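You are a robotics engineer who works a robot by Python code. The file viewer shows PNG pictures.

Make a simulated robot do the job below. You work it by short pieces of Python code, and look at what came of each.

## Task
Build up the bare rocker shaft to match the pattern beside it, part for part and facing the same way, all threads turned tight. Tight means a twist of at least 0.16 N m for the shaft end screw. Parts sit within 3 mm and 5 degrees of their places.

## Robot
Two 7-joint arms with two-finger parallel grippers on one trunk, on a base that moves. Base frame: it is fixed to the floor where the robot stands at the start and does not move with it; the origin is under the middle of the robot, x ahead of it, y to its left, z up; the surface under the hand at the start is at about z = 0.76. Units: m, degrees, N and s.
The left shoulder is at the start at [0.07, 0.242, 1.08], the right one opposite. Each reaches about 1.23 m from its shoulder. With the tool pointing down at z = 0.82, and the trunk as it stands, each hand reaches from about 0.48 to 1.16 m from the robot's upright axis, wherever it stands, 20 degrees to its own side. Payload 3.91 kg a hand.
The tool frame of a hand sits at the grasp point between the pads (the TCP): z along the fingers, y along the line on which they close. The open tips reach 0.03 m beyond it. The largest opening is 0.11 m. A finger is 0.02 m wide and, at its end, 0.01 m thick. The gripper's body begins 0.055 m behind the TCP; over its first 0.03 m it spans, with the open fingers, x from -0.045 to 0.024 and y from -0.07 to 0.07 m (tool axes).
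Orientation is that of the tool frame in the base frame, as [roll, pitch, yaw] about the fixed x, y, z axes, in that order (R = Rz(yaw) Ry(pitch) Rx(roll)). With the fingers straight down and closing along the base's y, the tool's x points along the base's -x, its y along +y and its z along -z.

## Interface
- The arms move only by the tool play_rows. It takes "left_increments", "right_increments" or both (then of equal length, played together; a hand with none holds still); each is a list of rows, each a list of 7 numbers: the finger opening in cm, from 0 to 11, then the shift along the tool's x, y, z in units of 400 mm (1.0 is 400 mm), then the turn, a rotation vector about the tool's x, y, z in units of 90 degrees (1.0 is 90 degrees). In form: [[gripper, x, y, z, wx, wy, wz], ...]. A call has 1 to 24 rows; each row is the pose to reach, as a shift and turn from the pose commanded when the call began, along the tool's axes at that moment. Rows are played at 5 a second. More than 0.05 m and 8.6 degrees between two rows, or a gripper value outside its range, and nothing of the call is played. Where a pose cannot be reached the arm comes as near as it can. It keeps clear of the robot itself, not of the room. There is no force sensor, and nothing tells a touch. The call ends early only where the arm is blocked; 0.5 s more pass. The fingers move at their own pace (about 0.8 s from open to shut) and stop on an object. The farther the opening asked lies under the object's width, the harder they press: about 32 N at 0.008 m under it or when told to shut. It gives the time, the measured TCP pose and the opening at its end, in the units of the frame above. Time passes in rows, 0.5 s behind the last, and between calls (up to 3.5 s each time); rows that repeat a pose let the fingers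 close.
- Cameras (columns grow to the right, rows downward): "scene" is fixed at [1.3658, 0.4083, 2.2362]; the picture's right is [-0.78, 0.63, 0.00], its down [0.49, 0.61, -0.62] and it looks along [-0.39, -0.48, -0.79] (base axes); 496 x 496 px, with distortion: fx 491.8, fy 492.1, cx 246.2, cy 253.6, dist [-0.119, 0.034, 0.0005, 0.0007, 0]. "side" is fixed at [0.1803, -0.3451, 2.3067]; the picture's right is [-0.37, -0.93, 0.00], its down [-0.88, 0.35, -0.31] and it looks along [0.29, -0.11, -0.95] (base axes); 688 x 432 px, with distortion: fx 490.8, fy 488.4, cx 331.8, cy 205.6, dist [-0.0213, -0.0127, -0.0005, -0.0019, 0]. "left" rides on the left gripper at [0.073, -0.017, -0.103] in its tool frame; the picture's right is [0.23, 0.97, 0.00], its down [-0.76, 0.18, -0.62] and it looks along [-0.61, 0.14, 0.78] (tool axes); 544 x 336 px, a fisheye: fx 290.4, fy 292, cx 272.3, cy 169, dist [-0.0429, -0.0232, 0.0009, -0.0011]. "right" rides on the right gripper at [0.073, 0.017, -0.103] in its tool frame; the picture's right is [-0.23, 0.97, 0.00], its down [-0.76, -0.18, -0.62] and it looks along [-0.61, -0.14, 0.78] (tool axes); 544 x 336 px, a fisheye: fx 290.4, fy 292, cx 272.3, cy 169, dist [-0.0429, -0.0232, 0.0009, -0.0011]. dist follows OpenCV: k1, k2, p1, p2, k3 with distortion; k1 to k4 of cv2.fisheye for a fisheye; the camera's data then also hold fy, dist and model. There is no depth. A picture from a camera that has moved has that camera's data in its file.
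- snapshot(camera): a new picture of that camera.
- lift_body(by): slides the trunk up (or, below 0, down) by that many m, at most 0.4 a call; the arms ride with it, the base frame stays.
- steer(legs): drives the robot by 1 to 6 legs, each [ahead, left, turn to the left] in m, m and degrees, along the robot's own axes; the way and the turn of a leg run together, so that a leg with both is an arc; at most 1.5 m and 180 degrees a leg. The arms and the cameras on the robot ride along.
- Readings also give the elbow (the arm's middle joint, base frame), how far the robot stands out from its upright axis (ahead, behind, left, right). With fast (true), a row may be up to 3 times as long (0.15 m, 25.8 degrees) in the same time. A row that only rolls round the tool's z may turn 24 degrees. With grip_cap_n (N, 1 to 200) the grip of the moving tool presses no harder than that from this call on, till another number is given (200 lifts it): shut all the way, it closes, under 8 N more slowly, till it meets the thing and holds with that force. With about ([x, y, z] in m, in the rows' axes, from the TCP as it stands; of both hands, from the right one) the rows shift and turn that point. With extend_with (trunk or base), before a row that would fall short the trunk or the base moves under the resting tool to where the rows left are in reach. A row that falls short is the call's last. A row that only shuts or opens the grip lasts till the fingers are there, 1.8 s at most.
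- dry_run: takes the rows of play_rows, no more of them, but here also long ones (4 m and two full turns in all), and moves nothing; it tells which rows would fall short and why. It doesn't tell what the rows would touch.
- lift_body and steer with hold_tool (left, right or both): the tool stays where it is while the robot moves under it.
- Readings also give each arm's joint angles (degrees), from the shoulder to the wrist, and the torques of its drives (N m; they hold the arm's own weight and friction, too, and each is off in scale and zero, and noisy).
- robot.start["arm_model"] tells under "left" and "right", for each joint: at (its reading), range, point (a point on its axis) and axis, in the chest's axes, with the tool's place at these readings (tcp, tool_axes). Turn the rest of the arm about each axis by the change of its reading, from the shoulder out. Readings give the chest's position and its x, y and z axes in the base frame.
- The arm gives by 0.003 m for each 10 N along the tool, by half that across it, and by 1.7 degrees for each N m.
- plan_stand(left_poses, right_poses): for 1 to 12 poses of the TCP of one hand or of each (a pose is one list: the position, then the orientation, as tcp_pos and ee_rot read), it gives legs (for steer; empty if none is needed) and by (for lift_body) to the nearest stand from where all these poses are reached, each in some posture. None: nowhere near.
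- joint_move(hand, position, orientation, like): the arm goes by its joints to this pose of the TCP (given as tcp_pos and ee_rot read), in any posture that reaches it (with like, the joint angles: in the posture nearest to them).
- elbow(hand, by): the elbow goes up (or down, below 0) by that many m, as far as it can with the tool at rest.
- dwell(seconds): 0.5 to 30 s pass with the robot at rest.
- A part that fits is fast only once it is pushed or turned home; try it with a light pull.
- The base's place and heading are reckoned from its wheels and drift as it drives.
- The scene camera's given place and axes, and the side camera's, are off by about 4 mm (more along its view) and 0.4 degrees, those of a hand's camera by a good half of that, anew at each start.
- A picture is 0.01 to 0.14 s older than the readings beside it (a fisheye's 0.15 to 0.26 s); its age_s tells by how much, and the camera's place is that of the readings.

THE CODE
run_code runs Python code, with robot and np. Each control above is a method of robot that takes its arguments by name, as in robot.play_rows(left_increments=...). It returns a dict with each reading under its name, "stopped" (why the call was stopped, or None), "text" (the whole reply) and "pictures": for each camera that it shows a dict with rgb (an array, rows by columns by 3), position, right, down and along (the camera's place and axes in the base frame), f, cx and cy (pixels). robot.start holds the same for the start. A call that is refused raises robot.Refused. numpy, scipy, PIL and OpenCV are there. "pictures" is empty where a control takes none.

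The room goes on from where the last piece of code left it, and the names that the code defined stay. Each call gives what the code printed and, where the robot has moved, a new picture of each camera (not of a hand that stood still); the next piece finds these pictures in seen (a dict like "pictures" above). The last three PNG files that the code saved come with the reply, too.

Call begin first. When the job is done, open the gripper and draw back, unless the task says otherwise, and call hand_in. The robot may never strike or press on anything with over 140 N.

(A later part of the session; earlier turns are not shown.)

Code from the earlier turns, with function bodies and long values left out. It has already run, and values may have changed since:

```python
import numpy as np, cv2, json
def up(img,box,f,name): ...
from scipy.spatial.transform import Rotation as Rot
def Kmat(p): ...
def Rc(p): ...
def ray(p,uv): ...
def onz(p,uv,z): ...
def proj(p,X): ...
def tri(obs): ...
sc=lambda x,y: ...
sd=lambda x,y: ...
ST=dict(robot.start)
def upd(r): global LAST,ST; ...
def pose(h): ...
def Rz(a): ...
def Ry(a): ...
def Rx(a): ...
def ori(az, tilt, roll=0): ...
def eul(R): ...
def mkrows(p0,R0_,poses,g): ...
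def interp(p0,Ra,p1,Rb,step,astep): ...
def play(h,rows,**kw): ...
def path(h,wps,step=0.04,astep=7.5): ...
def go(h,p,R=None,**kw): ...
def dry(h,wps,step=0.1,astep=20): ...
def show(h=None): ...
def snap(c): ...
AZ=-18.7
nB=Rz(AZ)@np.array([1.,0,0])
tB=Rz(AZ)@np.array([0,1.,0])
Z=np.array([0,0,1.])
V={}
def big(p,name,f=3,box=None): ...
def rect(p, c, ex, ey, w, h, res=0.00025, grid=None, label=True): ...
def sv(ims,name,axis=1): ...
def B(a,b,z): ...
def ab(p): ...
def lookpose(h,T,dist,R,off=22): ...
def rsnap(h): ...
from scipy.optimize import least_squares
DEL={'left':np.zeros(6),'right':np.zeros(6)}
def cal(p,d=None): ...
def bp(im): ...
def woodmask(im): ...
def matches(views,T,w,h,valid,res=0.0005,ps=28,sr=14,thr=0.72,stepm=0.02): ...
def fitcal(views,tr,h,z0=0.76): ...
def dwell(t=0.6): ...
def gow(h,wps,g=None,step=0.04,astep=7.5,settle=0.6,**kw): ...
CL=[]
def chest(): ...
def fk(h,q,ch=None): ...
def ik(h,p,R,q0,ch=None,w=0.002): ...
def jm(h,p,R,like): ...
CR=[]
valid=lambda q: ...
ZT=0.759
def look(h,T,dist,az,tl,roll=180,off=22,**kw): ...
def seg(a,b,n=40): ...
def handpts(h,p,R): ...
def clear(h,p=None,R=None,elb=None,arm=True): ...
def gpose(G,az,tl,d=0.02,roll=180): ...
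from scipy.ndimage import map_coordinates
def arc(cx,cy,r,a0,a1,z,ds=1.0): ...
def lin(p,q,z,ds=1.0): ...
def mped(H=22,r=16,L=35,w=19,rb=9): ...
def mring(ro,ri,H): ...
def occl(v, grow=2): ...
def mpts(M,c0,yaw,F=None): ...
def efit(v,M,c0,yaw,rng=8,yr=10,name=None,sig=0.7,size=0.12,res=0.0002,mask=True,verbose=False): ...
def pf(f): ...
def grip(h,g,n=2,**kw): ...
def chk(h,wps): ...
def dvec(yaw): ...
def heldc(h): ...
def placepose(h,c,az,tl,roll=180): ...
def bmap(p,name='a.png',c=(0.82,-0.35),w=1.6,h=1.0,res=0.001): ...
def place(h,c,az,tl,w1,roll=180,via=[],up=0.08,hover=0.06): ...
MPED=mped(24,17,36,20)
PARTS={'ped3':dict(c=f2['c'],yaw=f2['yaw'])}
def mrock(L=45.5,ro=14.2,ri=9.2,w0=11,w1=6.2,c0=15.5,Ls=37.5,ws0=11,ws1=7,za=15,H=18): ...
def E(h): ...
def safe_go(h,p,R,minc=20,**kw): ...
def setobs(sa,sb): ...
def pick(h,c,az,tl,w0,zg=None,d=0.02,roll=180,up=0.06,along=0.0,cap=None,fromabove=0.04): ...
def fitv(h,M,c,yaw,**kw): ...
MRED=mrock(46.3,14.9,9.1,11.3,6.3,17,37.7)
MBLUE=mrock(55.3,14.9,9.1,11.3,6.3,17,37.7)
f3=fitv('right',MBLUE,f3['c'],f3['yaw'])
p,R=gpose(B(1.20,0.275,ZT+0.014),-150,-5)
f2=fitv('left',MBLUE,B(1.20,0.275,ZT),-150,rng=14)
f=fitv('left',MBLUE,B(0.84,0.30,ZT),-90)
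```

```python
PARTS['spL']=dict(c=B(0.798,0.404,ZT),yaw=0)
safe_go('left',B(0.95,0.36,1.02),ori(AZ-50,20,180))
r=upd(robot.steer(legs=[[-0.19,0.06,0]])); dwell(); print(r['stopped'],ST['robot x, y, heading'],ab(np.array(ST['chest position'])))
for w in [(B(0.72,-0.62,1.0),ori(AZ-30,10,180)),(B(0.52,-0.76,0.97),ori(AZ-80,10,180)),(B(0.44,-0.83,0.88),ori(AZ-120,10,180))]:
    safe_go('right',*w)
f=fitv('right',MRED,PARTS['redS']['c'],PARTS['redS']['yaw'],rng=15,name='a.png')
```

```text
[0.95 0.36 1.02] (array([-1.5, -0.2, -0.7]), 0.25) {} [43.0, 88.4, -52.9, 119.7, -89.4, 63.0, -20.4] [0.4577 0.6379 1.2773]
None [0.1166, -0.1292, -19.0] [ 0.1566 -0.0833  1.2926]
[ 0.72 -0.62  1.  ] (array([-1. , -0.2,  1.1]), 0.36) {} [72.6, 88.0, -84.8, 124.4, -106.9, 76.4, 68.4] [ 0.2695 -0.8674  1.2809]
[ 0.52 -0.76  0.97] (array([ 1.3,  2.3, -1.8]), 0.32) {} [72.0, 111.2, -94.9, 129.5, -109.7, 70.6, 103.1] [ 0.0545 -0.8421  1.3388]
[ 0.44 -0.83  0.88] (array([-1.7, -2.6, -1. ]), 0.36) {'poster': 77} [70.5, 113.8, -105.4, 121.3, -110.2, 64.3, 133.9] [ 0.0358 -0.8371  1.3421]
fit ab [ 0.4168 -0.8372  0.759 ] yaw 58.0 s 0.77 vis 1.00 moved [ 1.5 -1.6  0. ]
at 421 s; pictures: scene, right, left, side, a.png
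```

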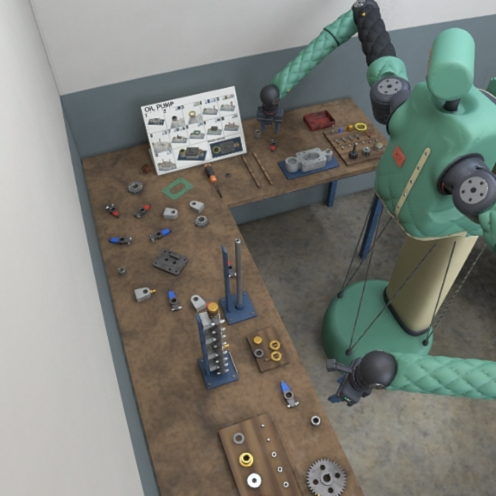

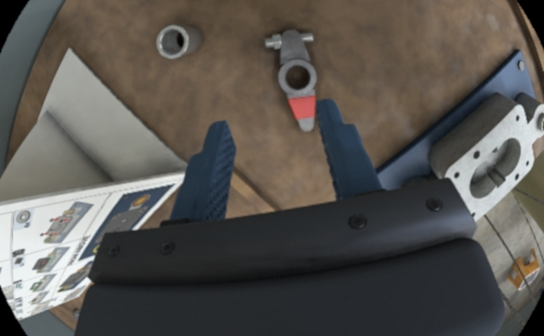

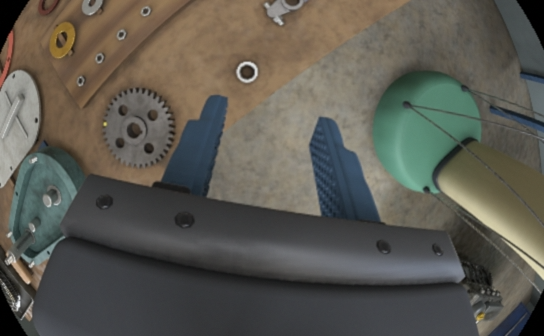

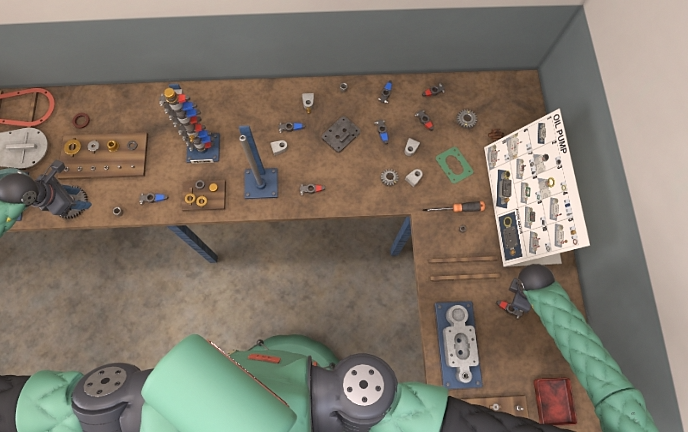

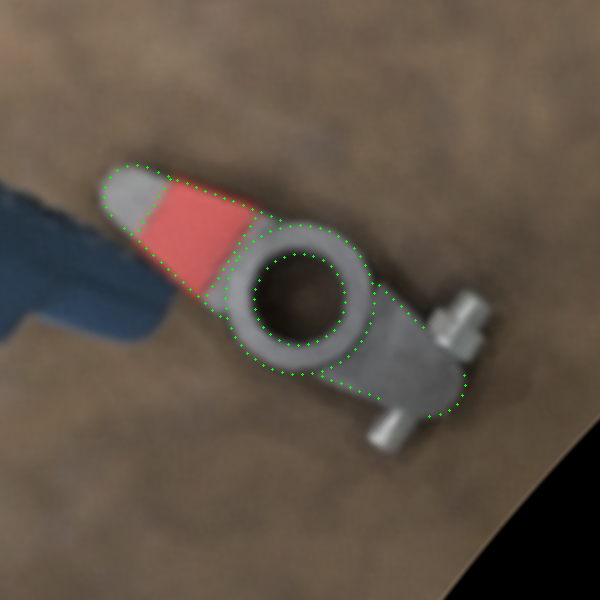

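```python
pick('right',f['c'],f['yaw']-180,10,4.8,up=0.10)
for w in [(B(0.52,-0.72,0.92),ori(AZ-80,10,180)),(B(0.75,-0.55,0.92),ori(AZ+10,10,180))]: safe_go('right',*w)
place('right',B(0.945,-0.41,ZT),90,10,4.8,up=0.10)
f=fitv('right',MRED,B(0.945,-0.41,ZT),-90); PARTS['redS']=f
for w in [(B(0.75,-0.55,0.95),ori(AZ+10,10,180)),(B(0.50,-0.74,0.95),ori(AZ-70,15,180))]: safe_go('right',*w)
MSPL=mring(12.7,9.1,38); MSPS=mring(12.7,9.1,22)
p,R=gpose(B(0.46,-0.924,ZT+0.025),-60,25); print(clear('right',p,R,arm=False),clear('right',p+0.08*Z,R,arm=False))
safe_go('right',p+0.09*Z-0.02*nB+0.02*tB,R)
f2=fitv('right',MSPL,B(0.46,-0.924,ZT),0,yr=0); sv([f['im'],f2['im']],'a.png')
```

```text
pick err (array([ 0.2, -0. , -1.7]), 0.23) {'poster': 65, 'bench': 80} width 0.0294
[ 0.52 -0.72  0.92] (array([3.9, 0.4, 2.2]), 0.41) {} [68.5, 107.2, -97.5, 131.4, -115.3, 67.7, 111.0] [ 0.0914 -0.8534  1.3293]
[ 0.75 -0.55  0.92] (array([-1.7, -0.1, -0.2]), 0.37) {} [76.0, 80.3, -96.4, 121.8, -109.3, 65.9, 35.4] [ 0.3344 -0.8534  1.2541]
hover {}
down (array([-0.6,  1.3,  2.1]), 0.1) [70.2, 50.8, -95.1, 89.3, -94.6, 62.9, -52.4]
fit ab [ 0.9443 -0.4086  0.759 ] yaw -89.9 s 0.74 vis 1.00 moved [-0.7  1.4  0. ]
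[ 0.75 -0.55  0.95] (array([-3.4, -1.3,  0.4]), 0.53) {} [75.7, 81.4, -92.8, 122.7, -106.9, 68.2, 33.4] [ 0.3248 -0.8602  1.2616]
[ 0.5  -0.74  0.95] (array([ 3.2, -2.3,  0.1]), 0.22) {} [72.5, 112.4, -99.1, 133.7, -119.4, 68.6, 99.4] [ 0.0507 -0.8396  1.3375]
{'poster': 37, 'bench': 78} {'poster': 55}
[ 0.4358 -0.8967  0.8921] (array([-2.6,  0.8, -0.5]), 0.2) {'poster': 86} [69.6, 119.4, -108.3, 121.3, -132.3, 47.1, 83.7] [-0.0094 -0.8119  1.3649]
fit ab [ 0.4597 -0.9235  0.759 ] yaw 0.0 s 0.96 vis 1.00 moved [-0.3  0.5  0. ]
at 456 s; pictures: scene, right, side, a.png
```

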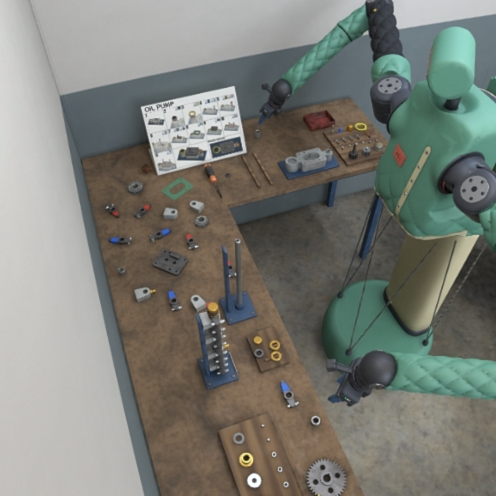

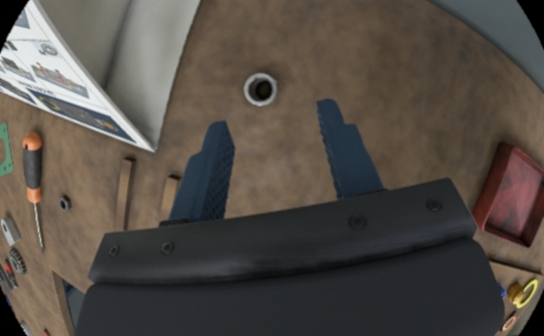

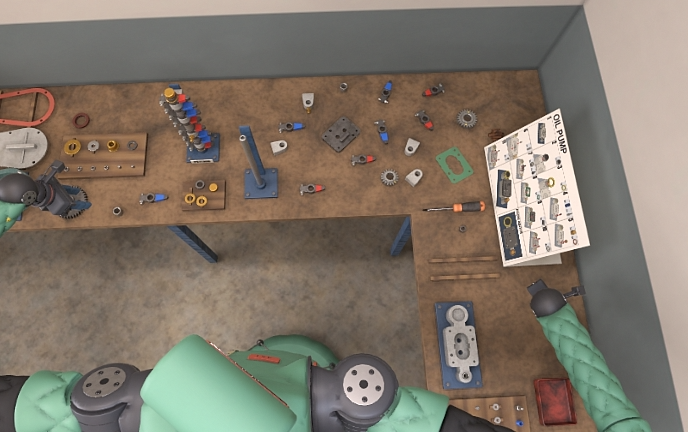

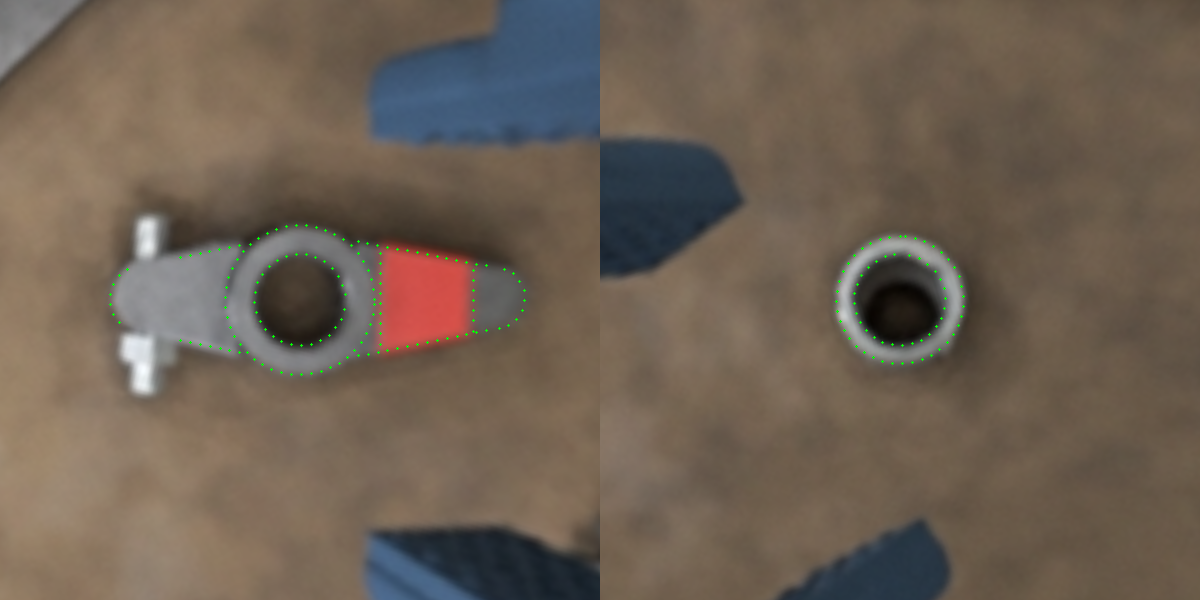

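```python
pick('right',f2['c'],-70,25,4.8,zg=0.024,up=0.05,fromabove=0.05)
for w in [(B(0.44,-0.82,0.90),ori(AZ-70,25,180)),(B(0.55,-0.68,0.92),ori(AZ-50,25,180)),(B(0.74,-0.50,0.90),ori(AZ+10,25,180))]: safe_go('right',*w)
place('right',B(0.80,-0.43,ZT),20,25,4.8,up=0.10)
f=fitv('right',MSPL,B(0.80,-0.43,ZT),0,yr=0,name='a.png'); PARTS['spS']=f
```

```text
pick err (array([ 1.5, -0.9,  0.8]), 0.61) {'poster': 31, 'bench': 77} width 0.0245
[ 0.44 -0.82  0.9 ] (array([-0.6, -0.2,  1. ]), 0.22) {} [73.0, 118.1, -110.0, 129.9, -136.9, 59.5, 100.3] [-0.0054 -0.8175  1.3454]
[ 0.55 -0.68  0.92] (array([ 0.3, -0.5,  0.1]), 0.59) {} [76.6, 104.7, -109.4, 137.2, -140.4, 66.3, 97.6] [ 0.1115 -0.8616  1.3076]
[ 0.74 -0.5   0.9 ] (array([-1.4,  1. , -0.9]), 0.66) {} [79.9, 79.7, -108.0, 127.9, -130.5, 52.4, 52.3] [ 0.3408 -0.8559  1.2604]
hover {}
down (array([0.3, 0.2, 0.8]), 0.28) [72.6, 66.9, -108.1, 117.5, -134.9, 45.1, 49.4]
fit ab [ 0.8001 -0.4295  0.759 ] yaw 0.0 s 0.99 vis 1.00 moved [0.1 0.5 0. ]
at 482 s; pictures: scene, right, side, a.png
```

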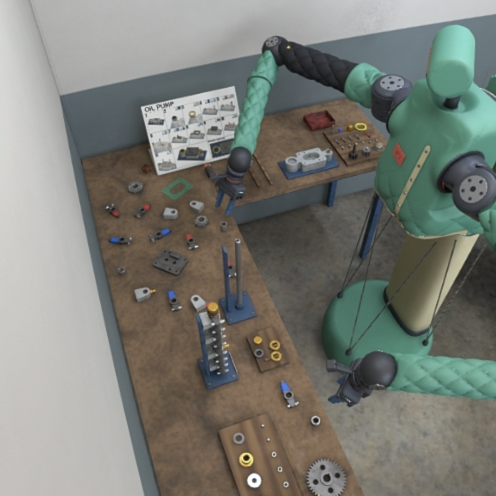

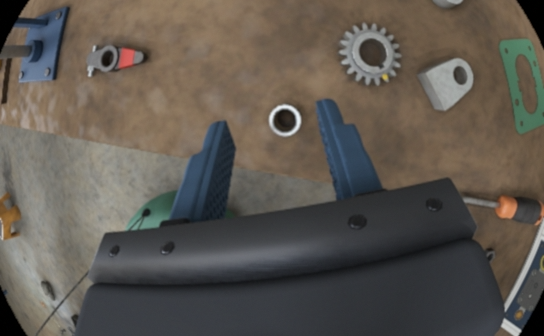

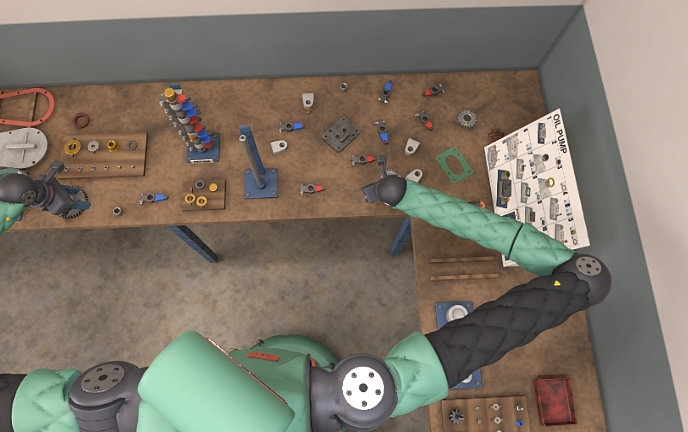

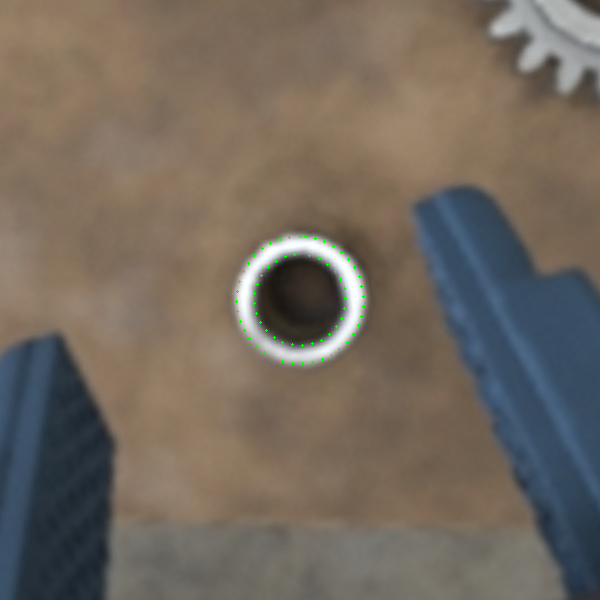

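```python
safe_go('right',B(0.84,-0.32,1.02),ori(AZ+40,35,180))
upd(robot.lift_body(by=-0.15,hold_tool='both')); dwell(); show(); print(ST['chest position'])
TOP=B(0.876,-0.066,1.124); TL=52
safe_go('right',B(0.85,-0.22,1.19),ori(AZ+70,TL,180))
VT=[]
for az,tl,off in [(90,TL,B(0,-0.01,0.05)),(90,75,B(0,-0.045,0.03)),(45,TL,B(-0.01,-0.01,0.05)),(0,TL,B(-0.015,0,0.05))]:
    p,R=gpose(TOP+off,az,tl); safe_go('right',p,R,minc=15); dwell(.5); VT.append(rsnap('right'))
sv([rect(cal(v),TOP,-tB,nB,0.11,0.11,0.00025,0.01) for v in VT],'a.png')
big(VT[1],'b.png',5,(190,20,380,220))
```

```text
[ 0.84 -0.32  1.02] (array([ 1.7,  0.6, -0.2]), 0.14) {} [86.4, 64.3, -100.7, 124.6, -115.9, 47.0, 28.6] [ 0.4795 -0.8034  1.2764]
left [0.8564, 0.1547, 1.0199] [-179.8, -19.9, -68.8] w 0.0473 q [45.3, 88.8, -38.5, 120.2, -81.3, 77.1, -19.0] elb [0.4772, 0.5751, 1.1463]
right [0.6946, -0.5724, 1.0216] [179.9, -35.1, 21.4] w 0.0477 q [98.4, 65.4, -96.0, 126.2, -100.3, 56.3, 24.4] elb [0.1885, -0.9108, 1.1851]
[0.1207, -0.1289, 1.1493]
[ 0.85 -0.22  1.19] (array([-1.2,  2.4, -0.3]), 0.29) {} [100.5, 58.7, -83.8, 118.8, -68.9, 48.9, -11.5] [ 0.5234 -0.7721  1.2102]
[ 0.876  -0.0918  1.1863] (array([ 1.9, -2.2, -0.5]), 0.19) {} [95.9, 43.1, -80.2, 107.5, -57.9, 54.7, -30.2] [ 0.63   -0.6723  1.1999]
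[ 0.876  -0.1303  1.1592] (array([-2.4,  2.5, -0.8]), 0.18) {} [78.5, 49.0, -68.4, 111.2, -46.3, 41.5, -46.8] [ 0.5932 -0.7169  1.0887]
[ 0.8549 -0.0871  1.1863] (array([ 0.1, -2.8,  0.9]), 0.19) {} [115.1, 43.7, -98.9, 122.9, -106.0, 45.8, 47.2] [ 0.595  -0.6754  1.3187]
[ 0.8452 -0.066   1.1863] (array([ 0.1,  1.9, -0.3]), 0.22) {} [119.1, 29.2, -100.6, 123.5, -119.5, 83.3, 97.8] [ 0.645  -0.5638  1.3808]
at 502 s; pictures: scene, right, side, a.png, b.png
```

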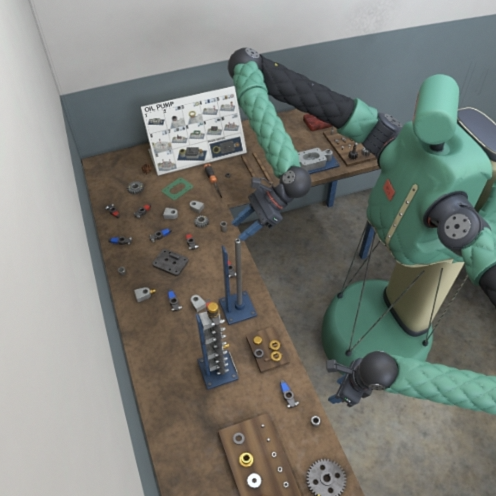

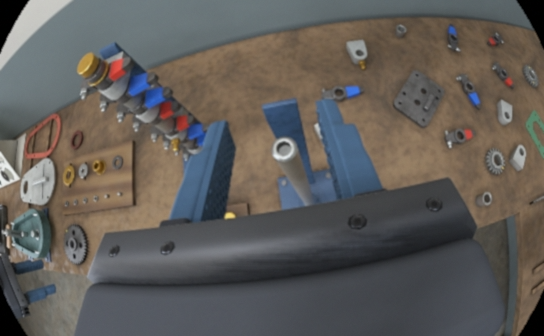

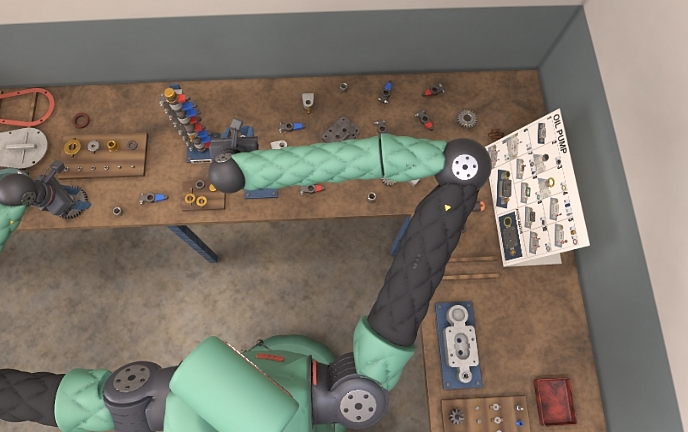

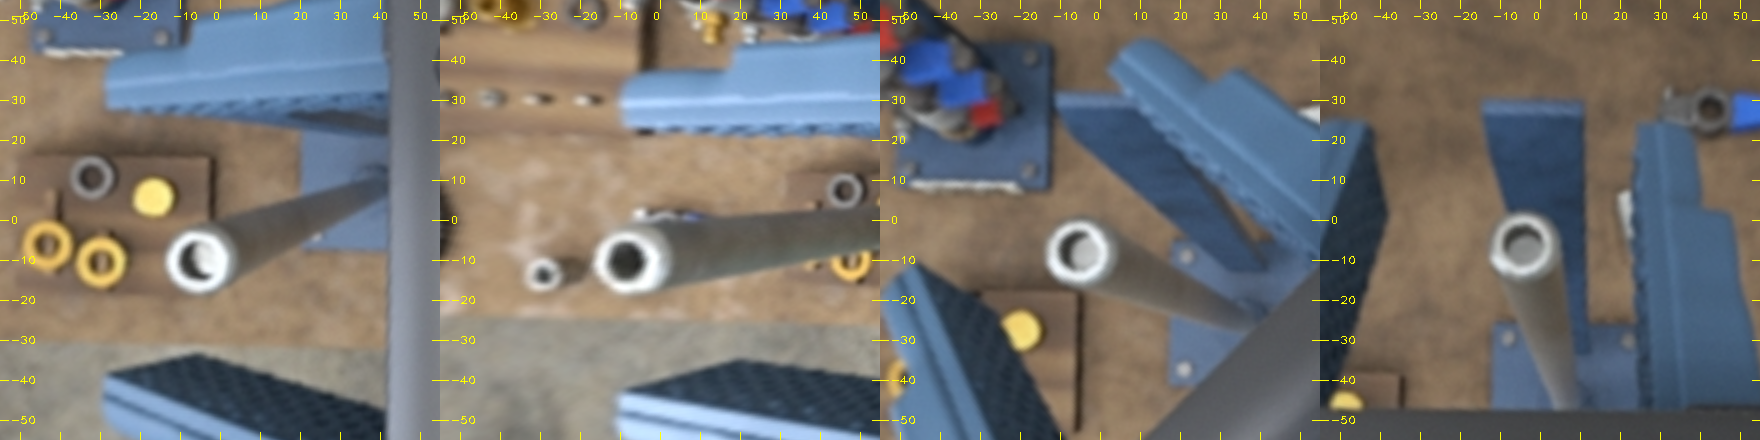

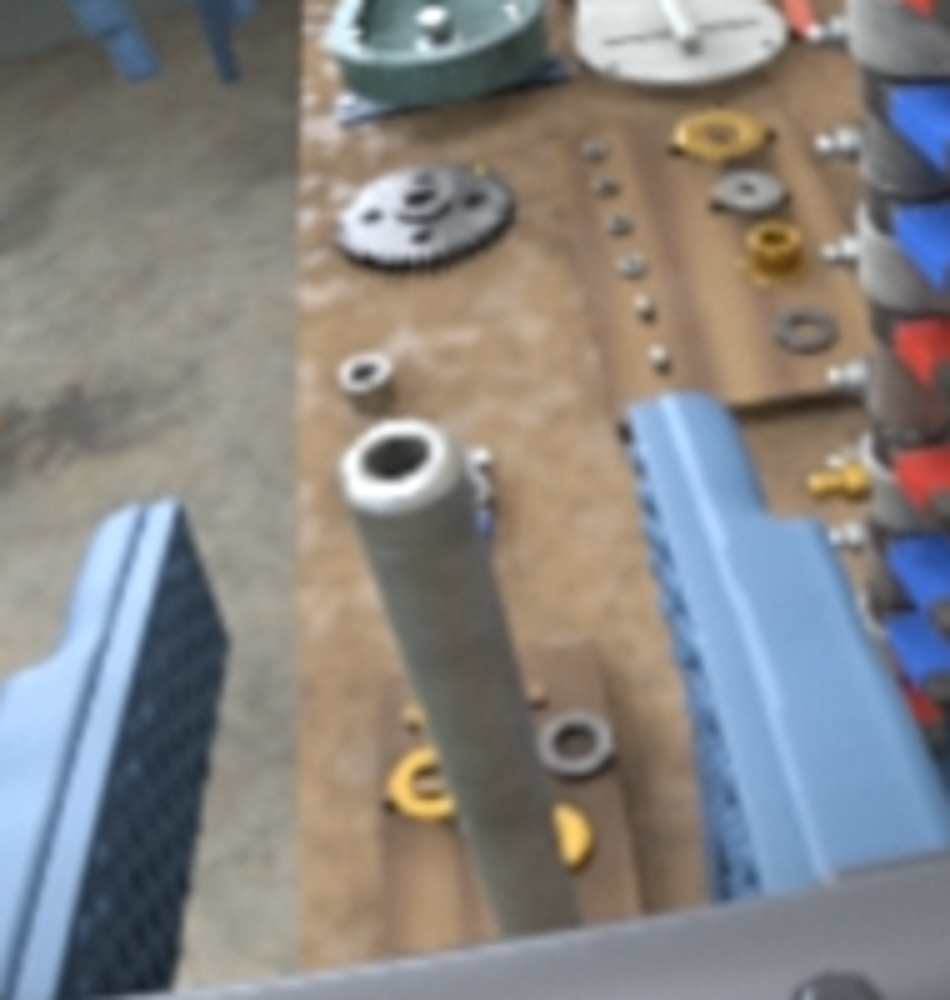

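```python
MTOP=np.r_[arc(0,0,8.0,0,360,-1.2,0.7),arc(0,0,4.7,0,360,0,0.5)]
def fit_top(v,c0,rng=6,**kw):
    f=efit(v,MTOP,c0,0,yr=0,rng=rng,size=0.04,res=0.0001,**kw); f['uv']=proj(cal(v),f['c'])[0]; return f
c0=B(0.867,-0.061,1.126)
F=[fit_top(v,c0) for v in VT]
for f in F: print(pf(f))
X,res=tri([(cal(v),f['uv']) for v,f in zip(VT,F)]); print(ab(X),res)
sv([f['im'] for f in F],'a.png')
# finger check: project the nominal finger corners
v=VT[3]; c=cal(v); im=cv2.resize(v['rgb'][80:240,150:410],None,fx=6,fy=6,interpolation=cv2.INTER_CUBIC)
for cc,col in((c,(0,255,0)),(v,(255,0,0))):
  for sg in(-1,1):
    for x in(-0.01,0.01):
        P=np.array([[x,sg*v['w']/2,z] for z in np.linspace(-0.04,0.03,15)]+[[x,sg*(v['w']/2+y),0.03] for y in(0.003,0.006,0.009)])
        for u in proj(cc,v['tcp']+P@v['R'].T): cv2.circle(im,(int((u[0]-150+.5)*6),int((u[1]-80+.5)*6)),2,col,-1)
sv(im,'b.png')
```

```text
ab [ 0.8658 -0.061   1.126 ] yaw 0.0 s 0.86 vis 1.00
ab [ 0.8654 -0.0592  1.126 ] yaw 0.0 s 0.95 vis 1.00
ab [ 0.8677 -0.0612  1.126 ] yaw 0.0 s 0.91 vis 1.00
ab [ 0.869  -0.0619  1.126 ] yaw 0.0 s 0.90 vis 1.00
[ 0.8668 -0.0626  1.13  ] [array([0.6, 0.1]), array([ 1. , -1.3]), array([-0.1,  0.5]), array([0.7, 1.3])]
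at 502 s; pictures: a.png, b.png
```

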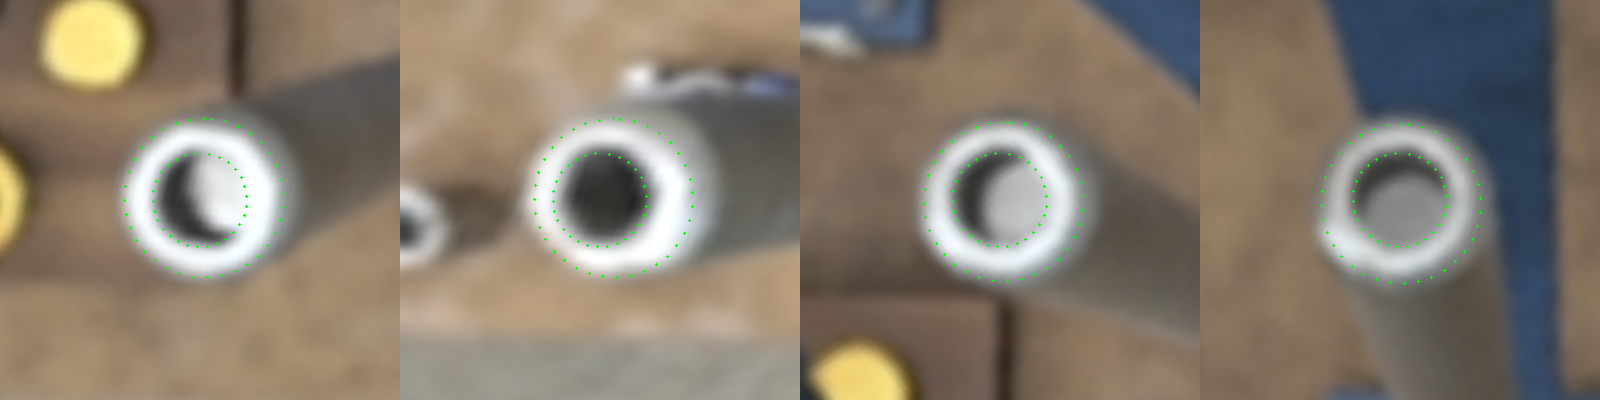

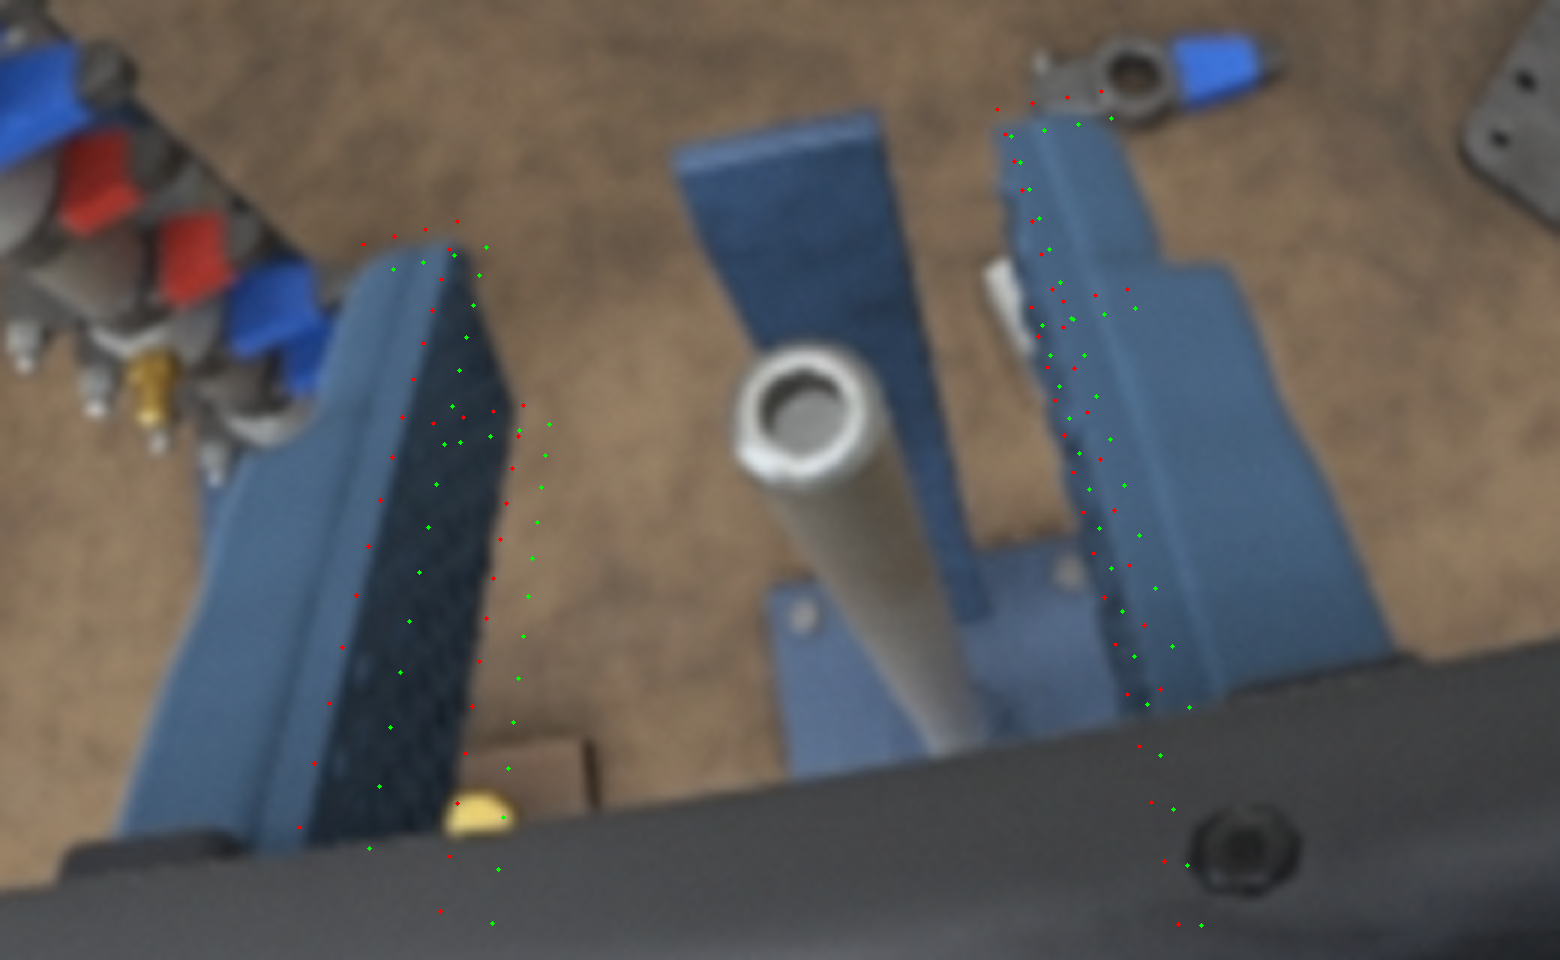

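```python
def finger_obs(v):
    # returns tool-frame points, image normals and measured pixels on the fingers' silhouettes
    w=v['w']/2; L=[]
    for sg in(-1,1):
        L+=[([-0.01,sg*w,z],[0,0,1],[-0.01,sg*(w+0.004),z]) for z in np.linspace(-0.005,0.025,7)]
        L+=[([0.01,sg*(w+y),0.03],[0,1,0],[0.01,sg*(w+y),0.025]) for y in(0.0015,0.003,0.0045)]
    sg=-1 if v['hand']=='right' else 1
    L+=[([x,sg*w,0.03],[1,0,0],[x,sg*(w+0.003),0.027]) for x in np.linspace(-0.007,0.007,5)]
    I=v['rgb'].astype(float); D=I[...,0]-I[...,2]; out=[]
    pj=lambda q:proj(v,v['tcp']+v['R']@np.array(q,float))[0]
    for P,t,Q in L:
        u=pj(P); d=pj(np.array(P)+1e-4*np.array(t))-u; d/=np.linalg.norm(d); n=np.array([d[1],-d[0]])
        if n@(pj(Q)-u)>0: n=-n
        s_=np.arange(-9,9.01,0.1); q=u+s_[:,None]*n; g=map_coordinates(D,[q[:,1],q[:,0]],order=1)
        if g[-20:].min()<18 or g.min()>-8: continue
        k0=np.where(g<0)[0][-1]
        if k0<20 or k0>len(g)-35: continue
        mid=(g[k0-18:k0-10].mean()+g[k0+25:k0+33].mean())/2
        k=np.where(g<mid)[0][-1]; out.append((np.array(P,float),n,u+s_[k]*n))
    return out
def fitcal2(views,tr,fviews,h,z0=0.759,sp=0.0006,sr=0.15):
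    FO=[(v,finger_obs(v)) for v in fviews]; FO=[(v,np.array([o[0] for o in O]),np.array([o[1] for o in O]),np.array([o[2] for o in O])) for v,O in FO if O]
    nF=sum(len(o[1]) for o in FO)
    vi=np.array([i for o in tr for i,_ in o]); ti=np.array([k for k,o in enumerate(tr) for _ in o]); uv=np.array([u for o in tr for _,u in o]); cnt=np.bincount(ti)
    def cam(i,x):
        q=cal(views[i],x[:6]); e=x[7+6*i:13+6*i]; Q=Rot.from_rotvec(e[3:]).as_matrix(); t=views[i]['tcp']
        q['position']=t+Q@(q['position']-t)+e[:3]
        for k in('right','down','along'): q[k]=Q@q[k]
        return q
    def pts(x):
        X=np.zeros((len(uv),3))
        for i in range(len(views)):
            m=vi==i
            if m.any(): X[m]=onz(cam(i,x),uv[m],x[6])
        M=np.c_[[np.bincount(ti,X[:,k])/cnt for k in range(2)]].T
        return (X[:,:2]-M[ti])*1000
    def fin(x): return np.concatenate([((proj(cal(v,x[:6]),v['tcp']+P@v['R'].T)-U)*N).sum(1) for v,P,N,U in FO])
    def f(x):
        e=x[7:].reshape(-1,6)
        return np.r_[pts(x).ravel()/0.5,fin(x)/0.8*np.sqrt(30/nF),x[:3]/0.003,x[3:6]/np.radians(0.3),e[:,:3].ravel()/sp,e[:,3:].ravel()/np.radians(sr)]
    x0=np.r_[np.zeros(6),z0,np.zeros(6*len(views))]
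    r=least_squares(f,x0,loss='soft_l1',f_scale=2,x_scale=0.001); x=r.x; e=x[7:].reshape(-1,6)
    C=np.linalg.inv(r.jac.T@r.jac); sd_=np.sqrt(np.diag(C))
    print(h,'nF',nF,'finger rms',fin(x0).std(),fin(np.r_[DEL[h],x0[6:]]).std(),'->',fin(x).std(),'tex',pts(x).std(),'d mm',x[:3]*1000,'deg',np.degrees(x[3:6]),'z',x[6],'sd',sd_[:3]*1000,np.degrees(sd_[3:6]),sd_[6]*1000,'pose rms',e[:,:3].std()*1000,np.degrees(e[:,3:].std()))
    return x
trR=matches(CR,B(0.86,-0.33,0.759),0.34,0.24,lambda q:(0.775<q[0]<0.92) and -0.45<q[1]<-0.2,stepm=0.018)
trL=matches(CL,B(0.85,0.36,0.759),0.34,0.24,lambda q:(0.775<q[0]<0.905) and np.hypot(q[0]-0.8,q[1]-0.41)>0.04 and 0.22<q[1]<0.48,stepm=0.018)
FR=CR+[PARTS[k]['v'] for k in('spS','redS','blue1','ped2','red0')]+[V['sb']]
FL=CL+[PARTS['blueL']['v']]
xR=fitcal2(CR,trR,FR,'right'); xL=fitcal2(CL,trL,FL,'left')
DEL['right']=xR[:6]; DEL['left']=xL[:6]
F=[fit_top(v,B(0.867,-0.062,1.128)) for v in VT]
for f in F: print(pf(f))
X,res=tri([(cal(v),f['uv']) for v,f in zip(VT,F)]); print(ab(X),res)
```

```text
right nF 326 finger rms 3.2677728097031054 3.369135363074112 -> 2.04414291101625 tex 0.15754575929421494 d mm [-0.7085 -0.7523 -4.0479] deg [0.0799 0.133  0.0077] z 0.7594493947319455 sd [0.3454 0.3617 0.4618] [0.1034 0.1132 0.1215] 0.7586223672666123 pose rms 0.388402234969356 0.057584850392939965
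left nF 270 finger rms 2.4669471812468324 2.131967911895045 -> 1.7431291364650252 tex 0.17748342504416112 d mm [ 0.2797  0.6508 -1.3933] deg [-0.0568  0.2757  0.1383] z 0.7591967613711039 sd [0.3172 0.3069 0.3791] [0.0854 0.1007 0.1061] 0.6359924515751454 pose rms 0.4846628625728079 0.055426230012049736
ab [ 0.8673 -0.0621  1.128 ] yaw 0.0 s 0.86 vis 1.00
ab [ 0.8667 -0.0622  1.128 ] yaw 0.0 s 0.94 vis 1.00
ab [ 0.8679 -0.0629  1.128 ] yaw 0.0 s 0.91 vis 1.00
ab [ 0.8681 -0.0634  1.128 ] yaw 0.0 s 0.90 vis 1.00
[ 0.8675 -0.0633  1.1294] [array([0. , 0.9]), array([ 0.6, -0.6]), array([-0.4,  0.2]), array([-0.3,  0.2])]
at 502 s; pictures: none, as the robot has not moved
```

```python
TOPS={'right':B(0.8675,-0.0628,1.129)}; setobs(0.8675,-0.0628); WALLA=1.272
safe_go('right',B(0.82,-0.22,1.19),ori(AZ+50,TL,180)); safe_go('right',B(0.82,-0.36,1.08),ori(AZ+60,40,180))
VW=[]
for p,az,tl in [(B(0.82,0.17,0.88),-20,25),(B(0.78,0.22,0.86),-50,65),(B(0.77,0.15,0.85),0,75)]:
    safe_go('left',p,ori(AZ+az,tl,180),g=7); dwell(.5); VW.append(rsnap('left'))
sv([rect(cal(v),B(0.835,0.135,0.787),-tB,nB,0.15,0.15,0.00025,0.01) for v in VW],'a.png')
big(VW[2],'b.png',5,(130,20,430,220))
```

```text
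[ 0.82 -0.22  1.19] (array([ 0.4, -1.3,  1.8]), 0.25) {} [116.5, 60.0, -99.4, 127.6, -90.6, 43.4, 24.6] [ 0.486  -0.7831  1.2756]
[ 0.82 -0.36  1.08] (array([1.5, 1.2, 1.9]), 0.42) {} [109.1, 71.5, -102.1, 123.4, -74.4, 52.4, -11.8] [ 0.4109 -0.8297  1.2154]
[0.82 0.17 0.88] (array([ 0.6,  1.7, -0.9]), 0.35) {} [48.1, 59.3, -52.4, 127.4, -122.3, 82.5, 39.0] [0.4618 0.6062 0.9641]
[0.78 0.22 0.86] (array([-0.4,  0.1,  0.7]), 0.32) {'bench': 84} [30.8, 80.1, -53.0, 127.9, -100.2, 13.2, -11.4] [0.3054 0.6831 1.0551]
left hand would fall short: row 6 (row 6: the arm would meet the robot's body; short by 0.012 m and 9.0 degrees; another posture of the arm reaches the last pose; with extend_with the robot looks for a place from which the rows are in reach)
Traceback (most recent call last):
  File "code52", line 6, in <module>
    safe_go('left',p,ori(AZ+az,tl,180),g=7); dwell(.5); VW.append(rsnap('left'))
    ~~~~~~~^^^^^^^^^^^^^^^^^^^^^^^^^^^^^^^^
  File "code39", line 3, in safe_go
    chk(h,[(p,R)]); c=clear(h,p,R)
    ~~~^^^^^^^^^^^
  File "code30", line 6, in chk
    if 'every row is in reach' not in t: print(t); raise RuntimeError('unreachable')
                                                   ^^^^^^^^^^^^^^^^^^^^^^^^^^^^^^^^^
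RuntimeError: unreachable
at 513 s; pictures: scene, right, left, side
```

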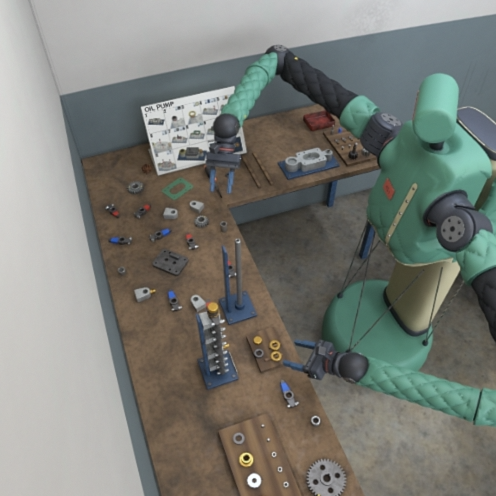

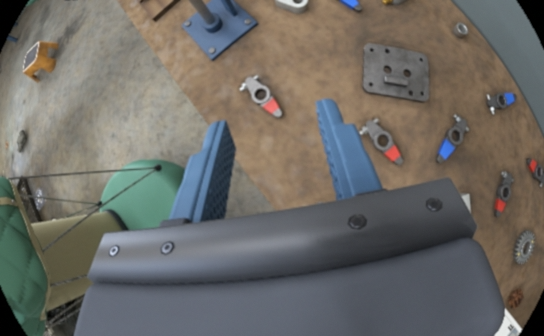

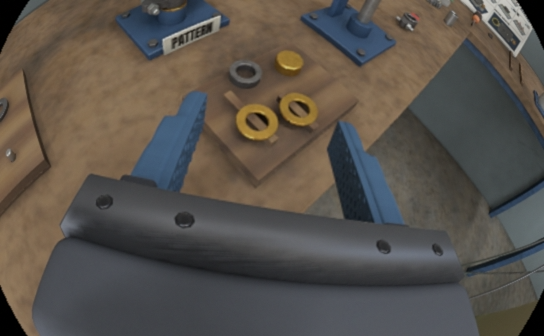

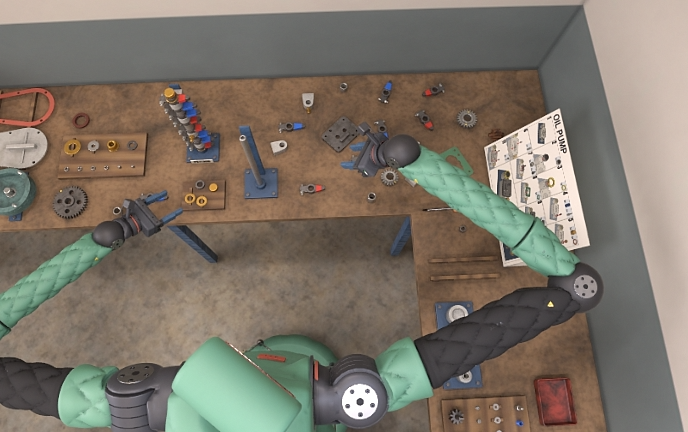

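```python
def multi(views,M,c0,zs,rng=8):
    out=[]
    for z in zs:
        Fs=[efit(v,M,B(c0[0],c0[1],z),0,yr=0,rng=rng,size=0.05,res=0.0002) for v in views]
        out.append((np.mean([f['s'] for f in Fs]),z,Fs))
    s_,z,Fs=max(out,key=lambda o:o[0])
    X,res=tri([(cal(v),proj(cal(v),f['c'])[0]) for v,f in zip(views,Fs)])
    print('best z',z,round(s_,2),[ab(f['c'])[:2] for f in Fs],'tri',ab(X),res); return X,Fs
ims=[]; TRAY={}
for n,M,c0 in [('wA',mring(16,9.1,0),(0.822,0.168)),('wB',mring(16,9.1,0),(0.812,0.13)),('collar',mring(14,9.1,0),(0.87,0.138)),('screw',mring(13,0,0),(0.858,0.095))]:
    TRAY[n],Fs=multi(VW,M,c0,[0.785,0.791,0.797]); ims.append(np.concatenate([f['im'] for f in Fs],0))
sv(ims,'a.png')
sv([rect(cal(VW[0]),B(0.835,0.135,0.79),-tB,nB,0.16,0.16,0.0002,0.01),cv2.resize(VW[1]['rgb'][30:190,200:360],(800,800),interpolation=cv2.INTER_CUBIC)],'b.png')
```

```text
best z 0.791 0.9 [array([0.8264, 0.1668]), array([0.823 , 0.1713])] tri [0.8258 0.1666 0.7837] [array([-0.3, -0.2]), array([0.4, 0. ])]
best z 0.791 0.82 [array([0.8154, 0.1298]), array([0.812 , 0.1349])] tri [0.8144 0.1283 0.7833] [array([-0.3, -0.3]), array([0.4, 0. ])]
best z 0.791 0.85 [array([0.8732, 0.1373]), array([0.8677, 0.1433])] tri [0.8744 0.1354 0.7809] [array([-0.1, -0.1]), array([0.1, 0. ])]
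best z 0.791 0.86 [array([0.8604, 0.093 ]), array([0.8567, 0.098 ])] tri [0.861  0.0902 0.7836] [array([-0.2, -0.2]), array([0.3, 0. ])]
at 513 s; pictures: a.png, b.png
```

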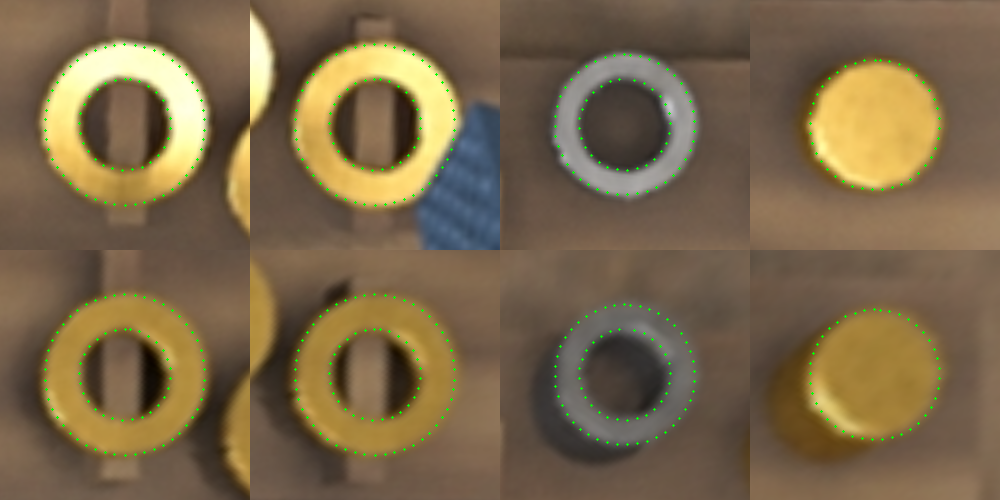

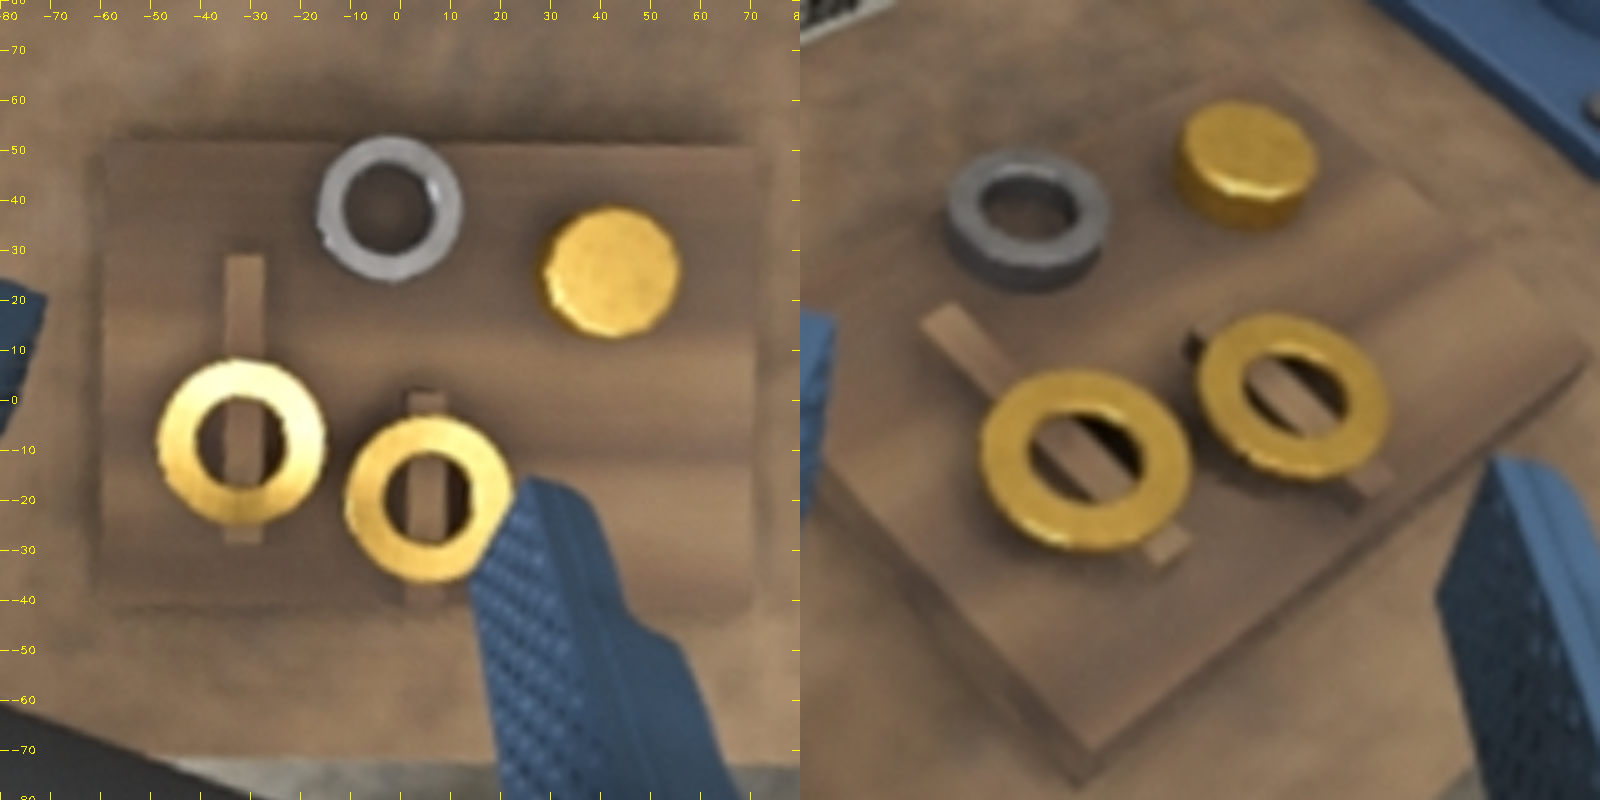

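```python
safe_go('left',B(0.82,0.40,0.98),ori(AZ-75,45,180))
MW=mring(17,9.1,2.5)
cB=B(0.8144,0.1283,0.781)
def wpose(c,az,tl=TL,hh=0.0065):
    # washer mid-plane hh above the finger's lowest corner
    R=ori(AZ+az,tl,180); C=c+0.00125*Z-hh*Z+0.0012*dvec(az)
    return C-R@np.array([-0.01,0,0.03]),R
p,R=wpose(cB,43); print(clear('right',p,R,arm=False))
for w in [(B(0.74,-0.22,1.0),ori(AZ+55,TL,180)),(B(0.74,-0.02,0.94),ori(AZ+50,TL,180)),(p+0.045*Z,R)]: safe_go('right',*w,g=4.4)
f=fitv('right',MW,cB,0,yr=0,name='a.png')
```

```text
[0.82 0.4  0.98] (array([ 1.4, -0.5, -1.2]), 0.23) {} [40.4, 82.8, -39.4, 108.0, -57.3, 66.3, -59.3] [0.3043 0.693  1.0992]
{'bench': 43}
[ 0.74 -0.22  1.  ] (array([ 2.6, -2.4, -1.2]), 0.25) {} [99.7, 65.7, -105.2, 139.1, -117.2, 34.3, 31.9] [ 0.4669 -0.8103  1.1806]
[ 0.74 -0.02  0.94] (array([ 1.2,  1.8, -0.4]), 0.13) {'shaft': 90} [86.4, 37.8, -98.3, 134.9, -146.0, 53.8, 65.4] [ 0.6668 -0.6314  1.1122]
[0.8025 0.1172 0.8471] (array([-0.5, -2.6, -1.6]), 0.35) {'bench': 86} [77.7, 20.7, -98.7, 117.7, -156.2, 59.4, 72.2] [ 0.7201 -0.4872  1.0308]
fit ab [0.8149 0.13   0.781 ] yaw 0.0 s 0.98 vis 1.00 moved [0.5 1.7 0. ]
at 522 s; pictures: scene, right, left, side, a.png
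```

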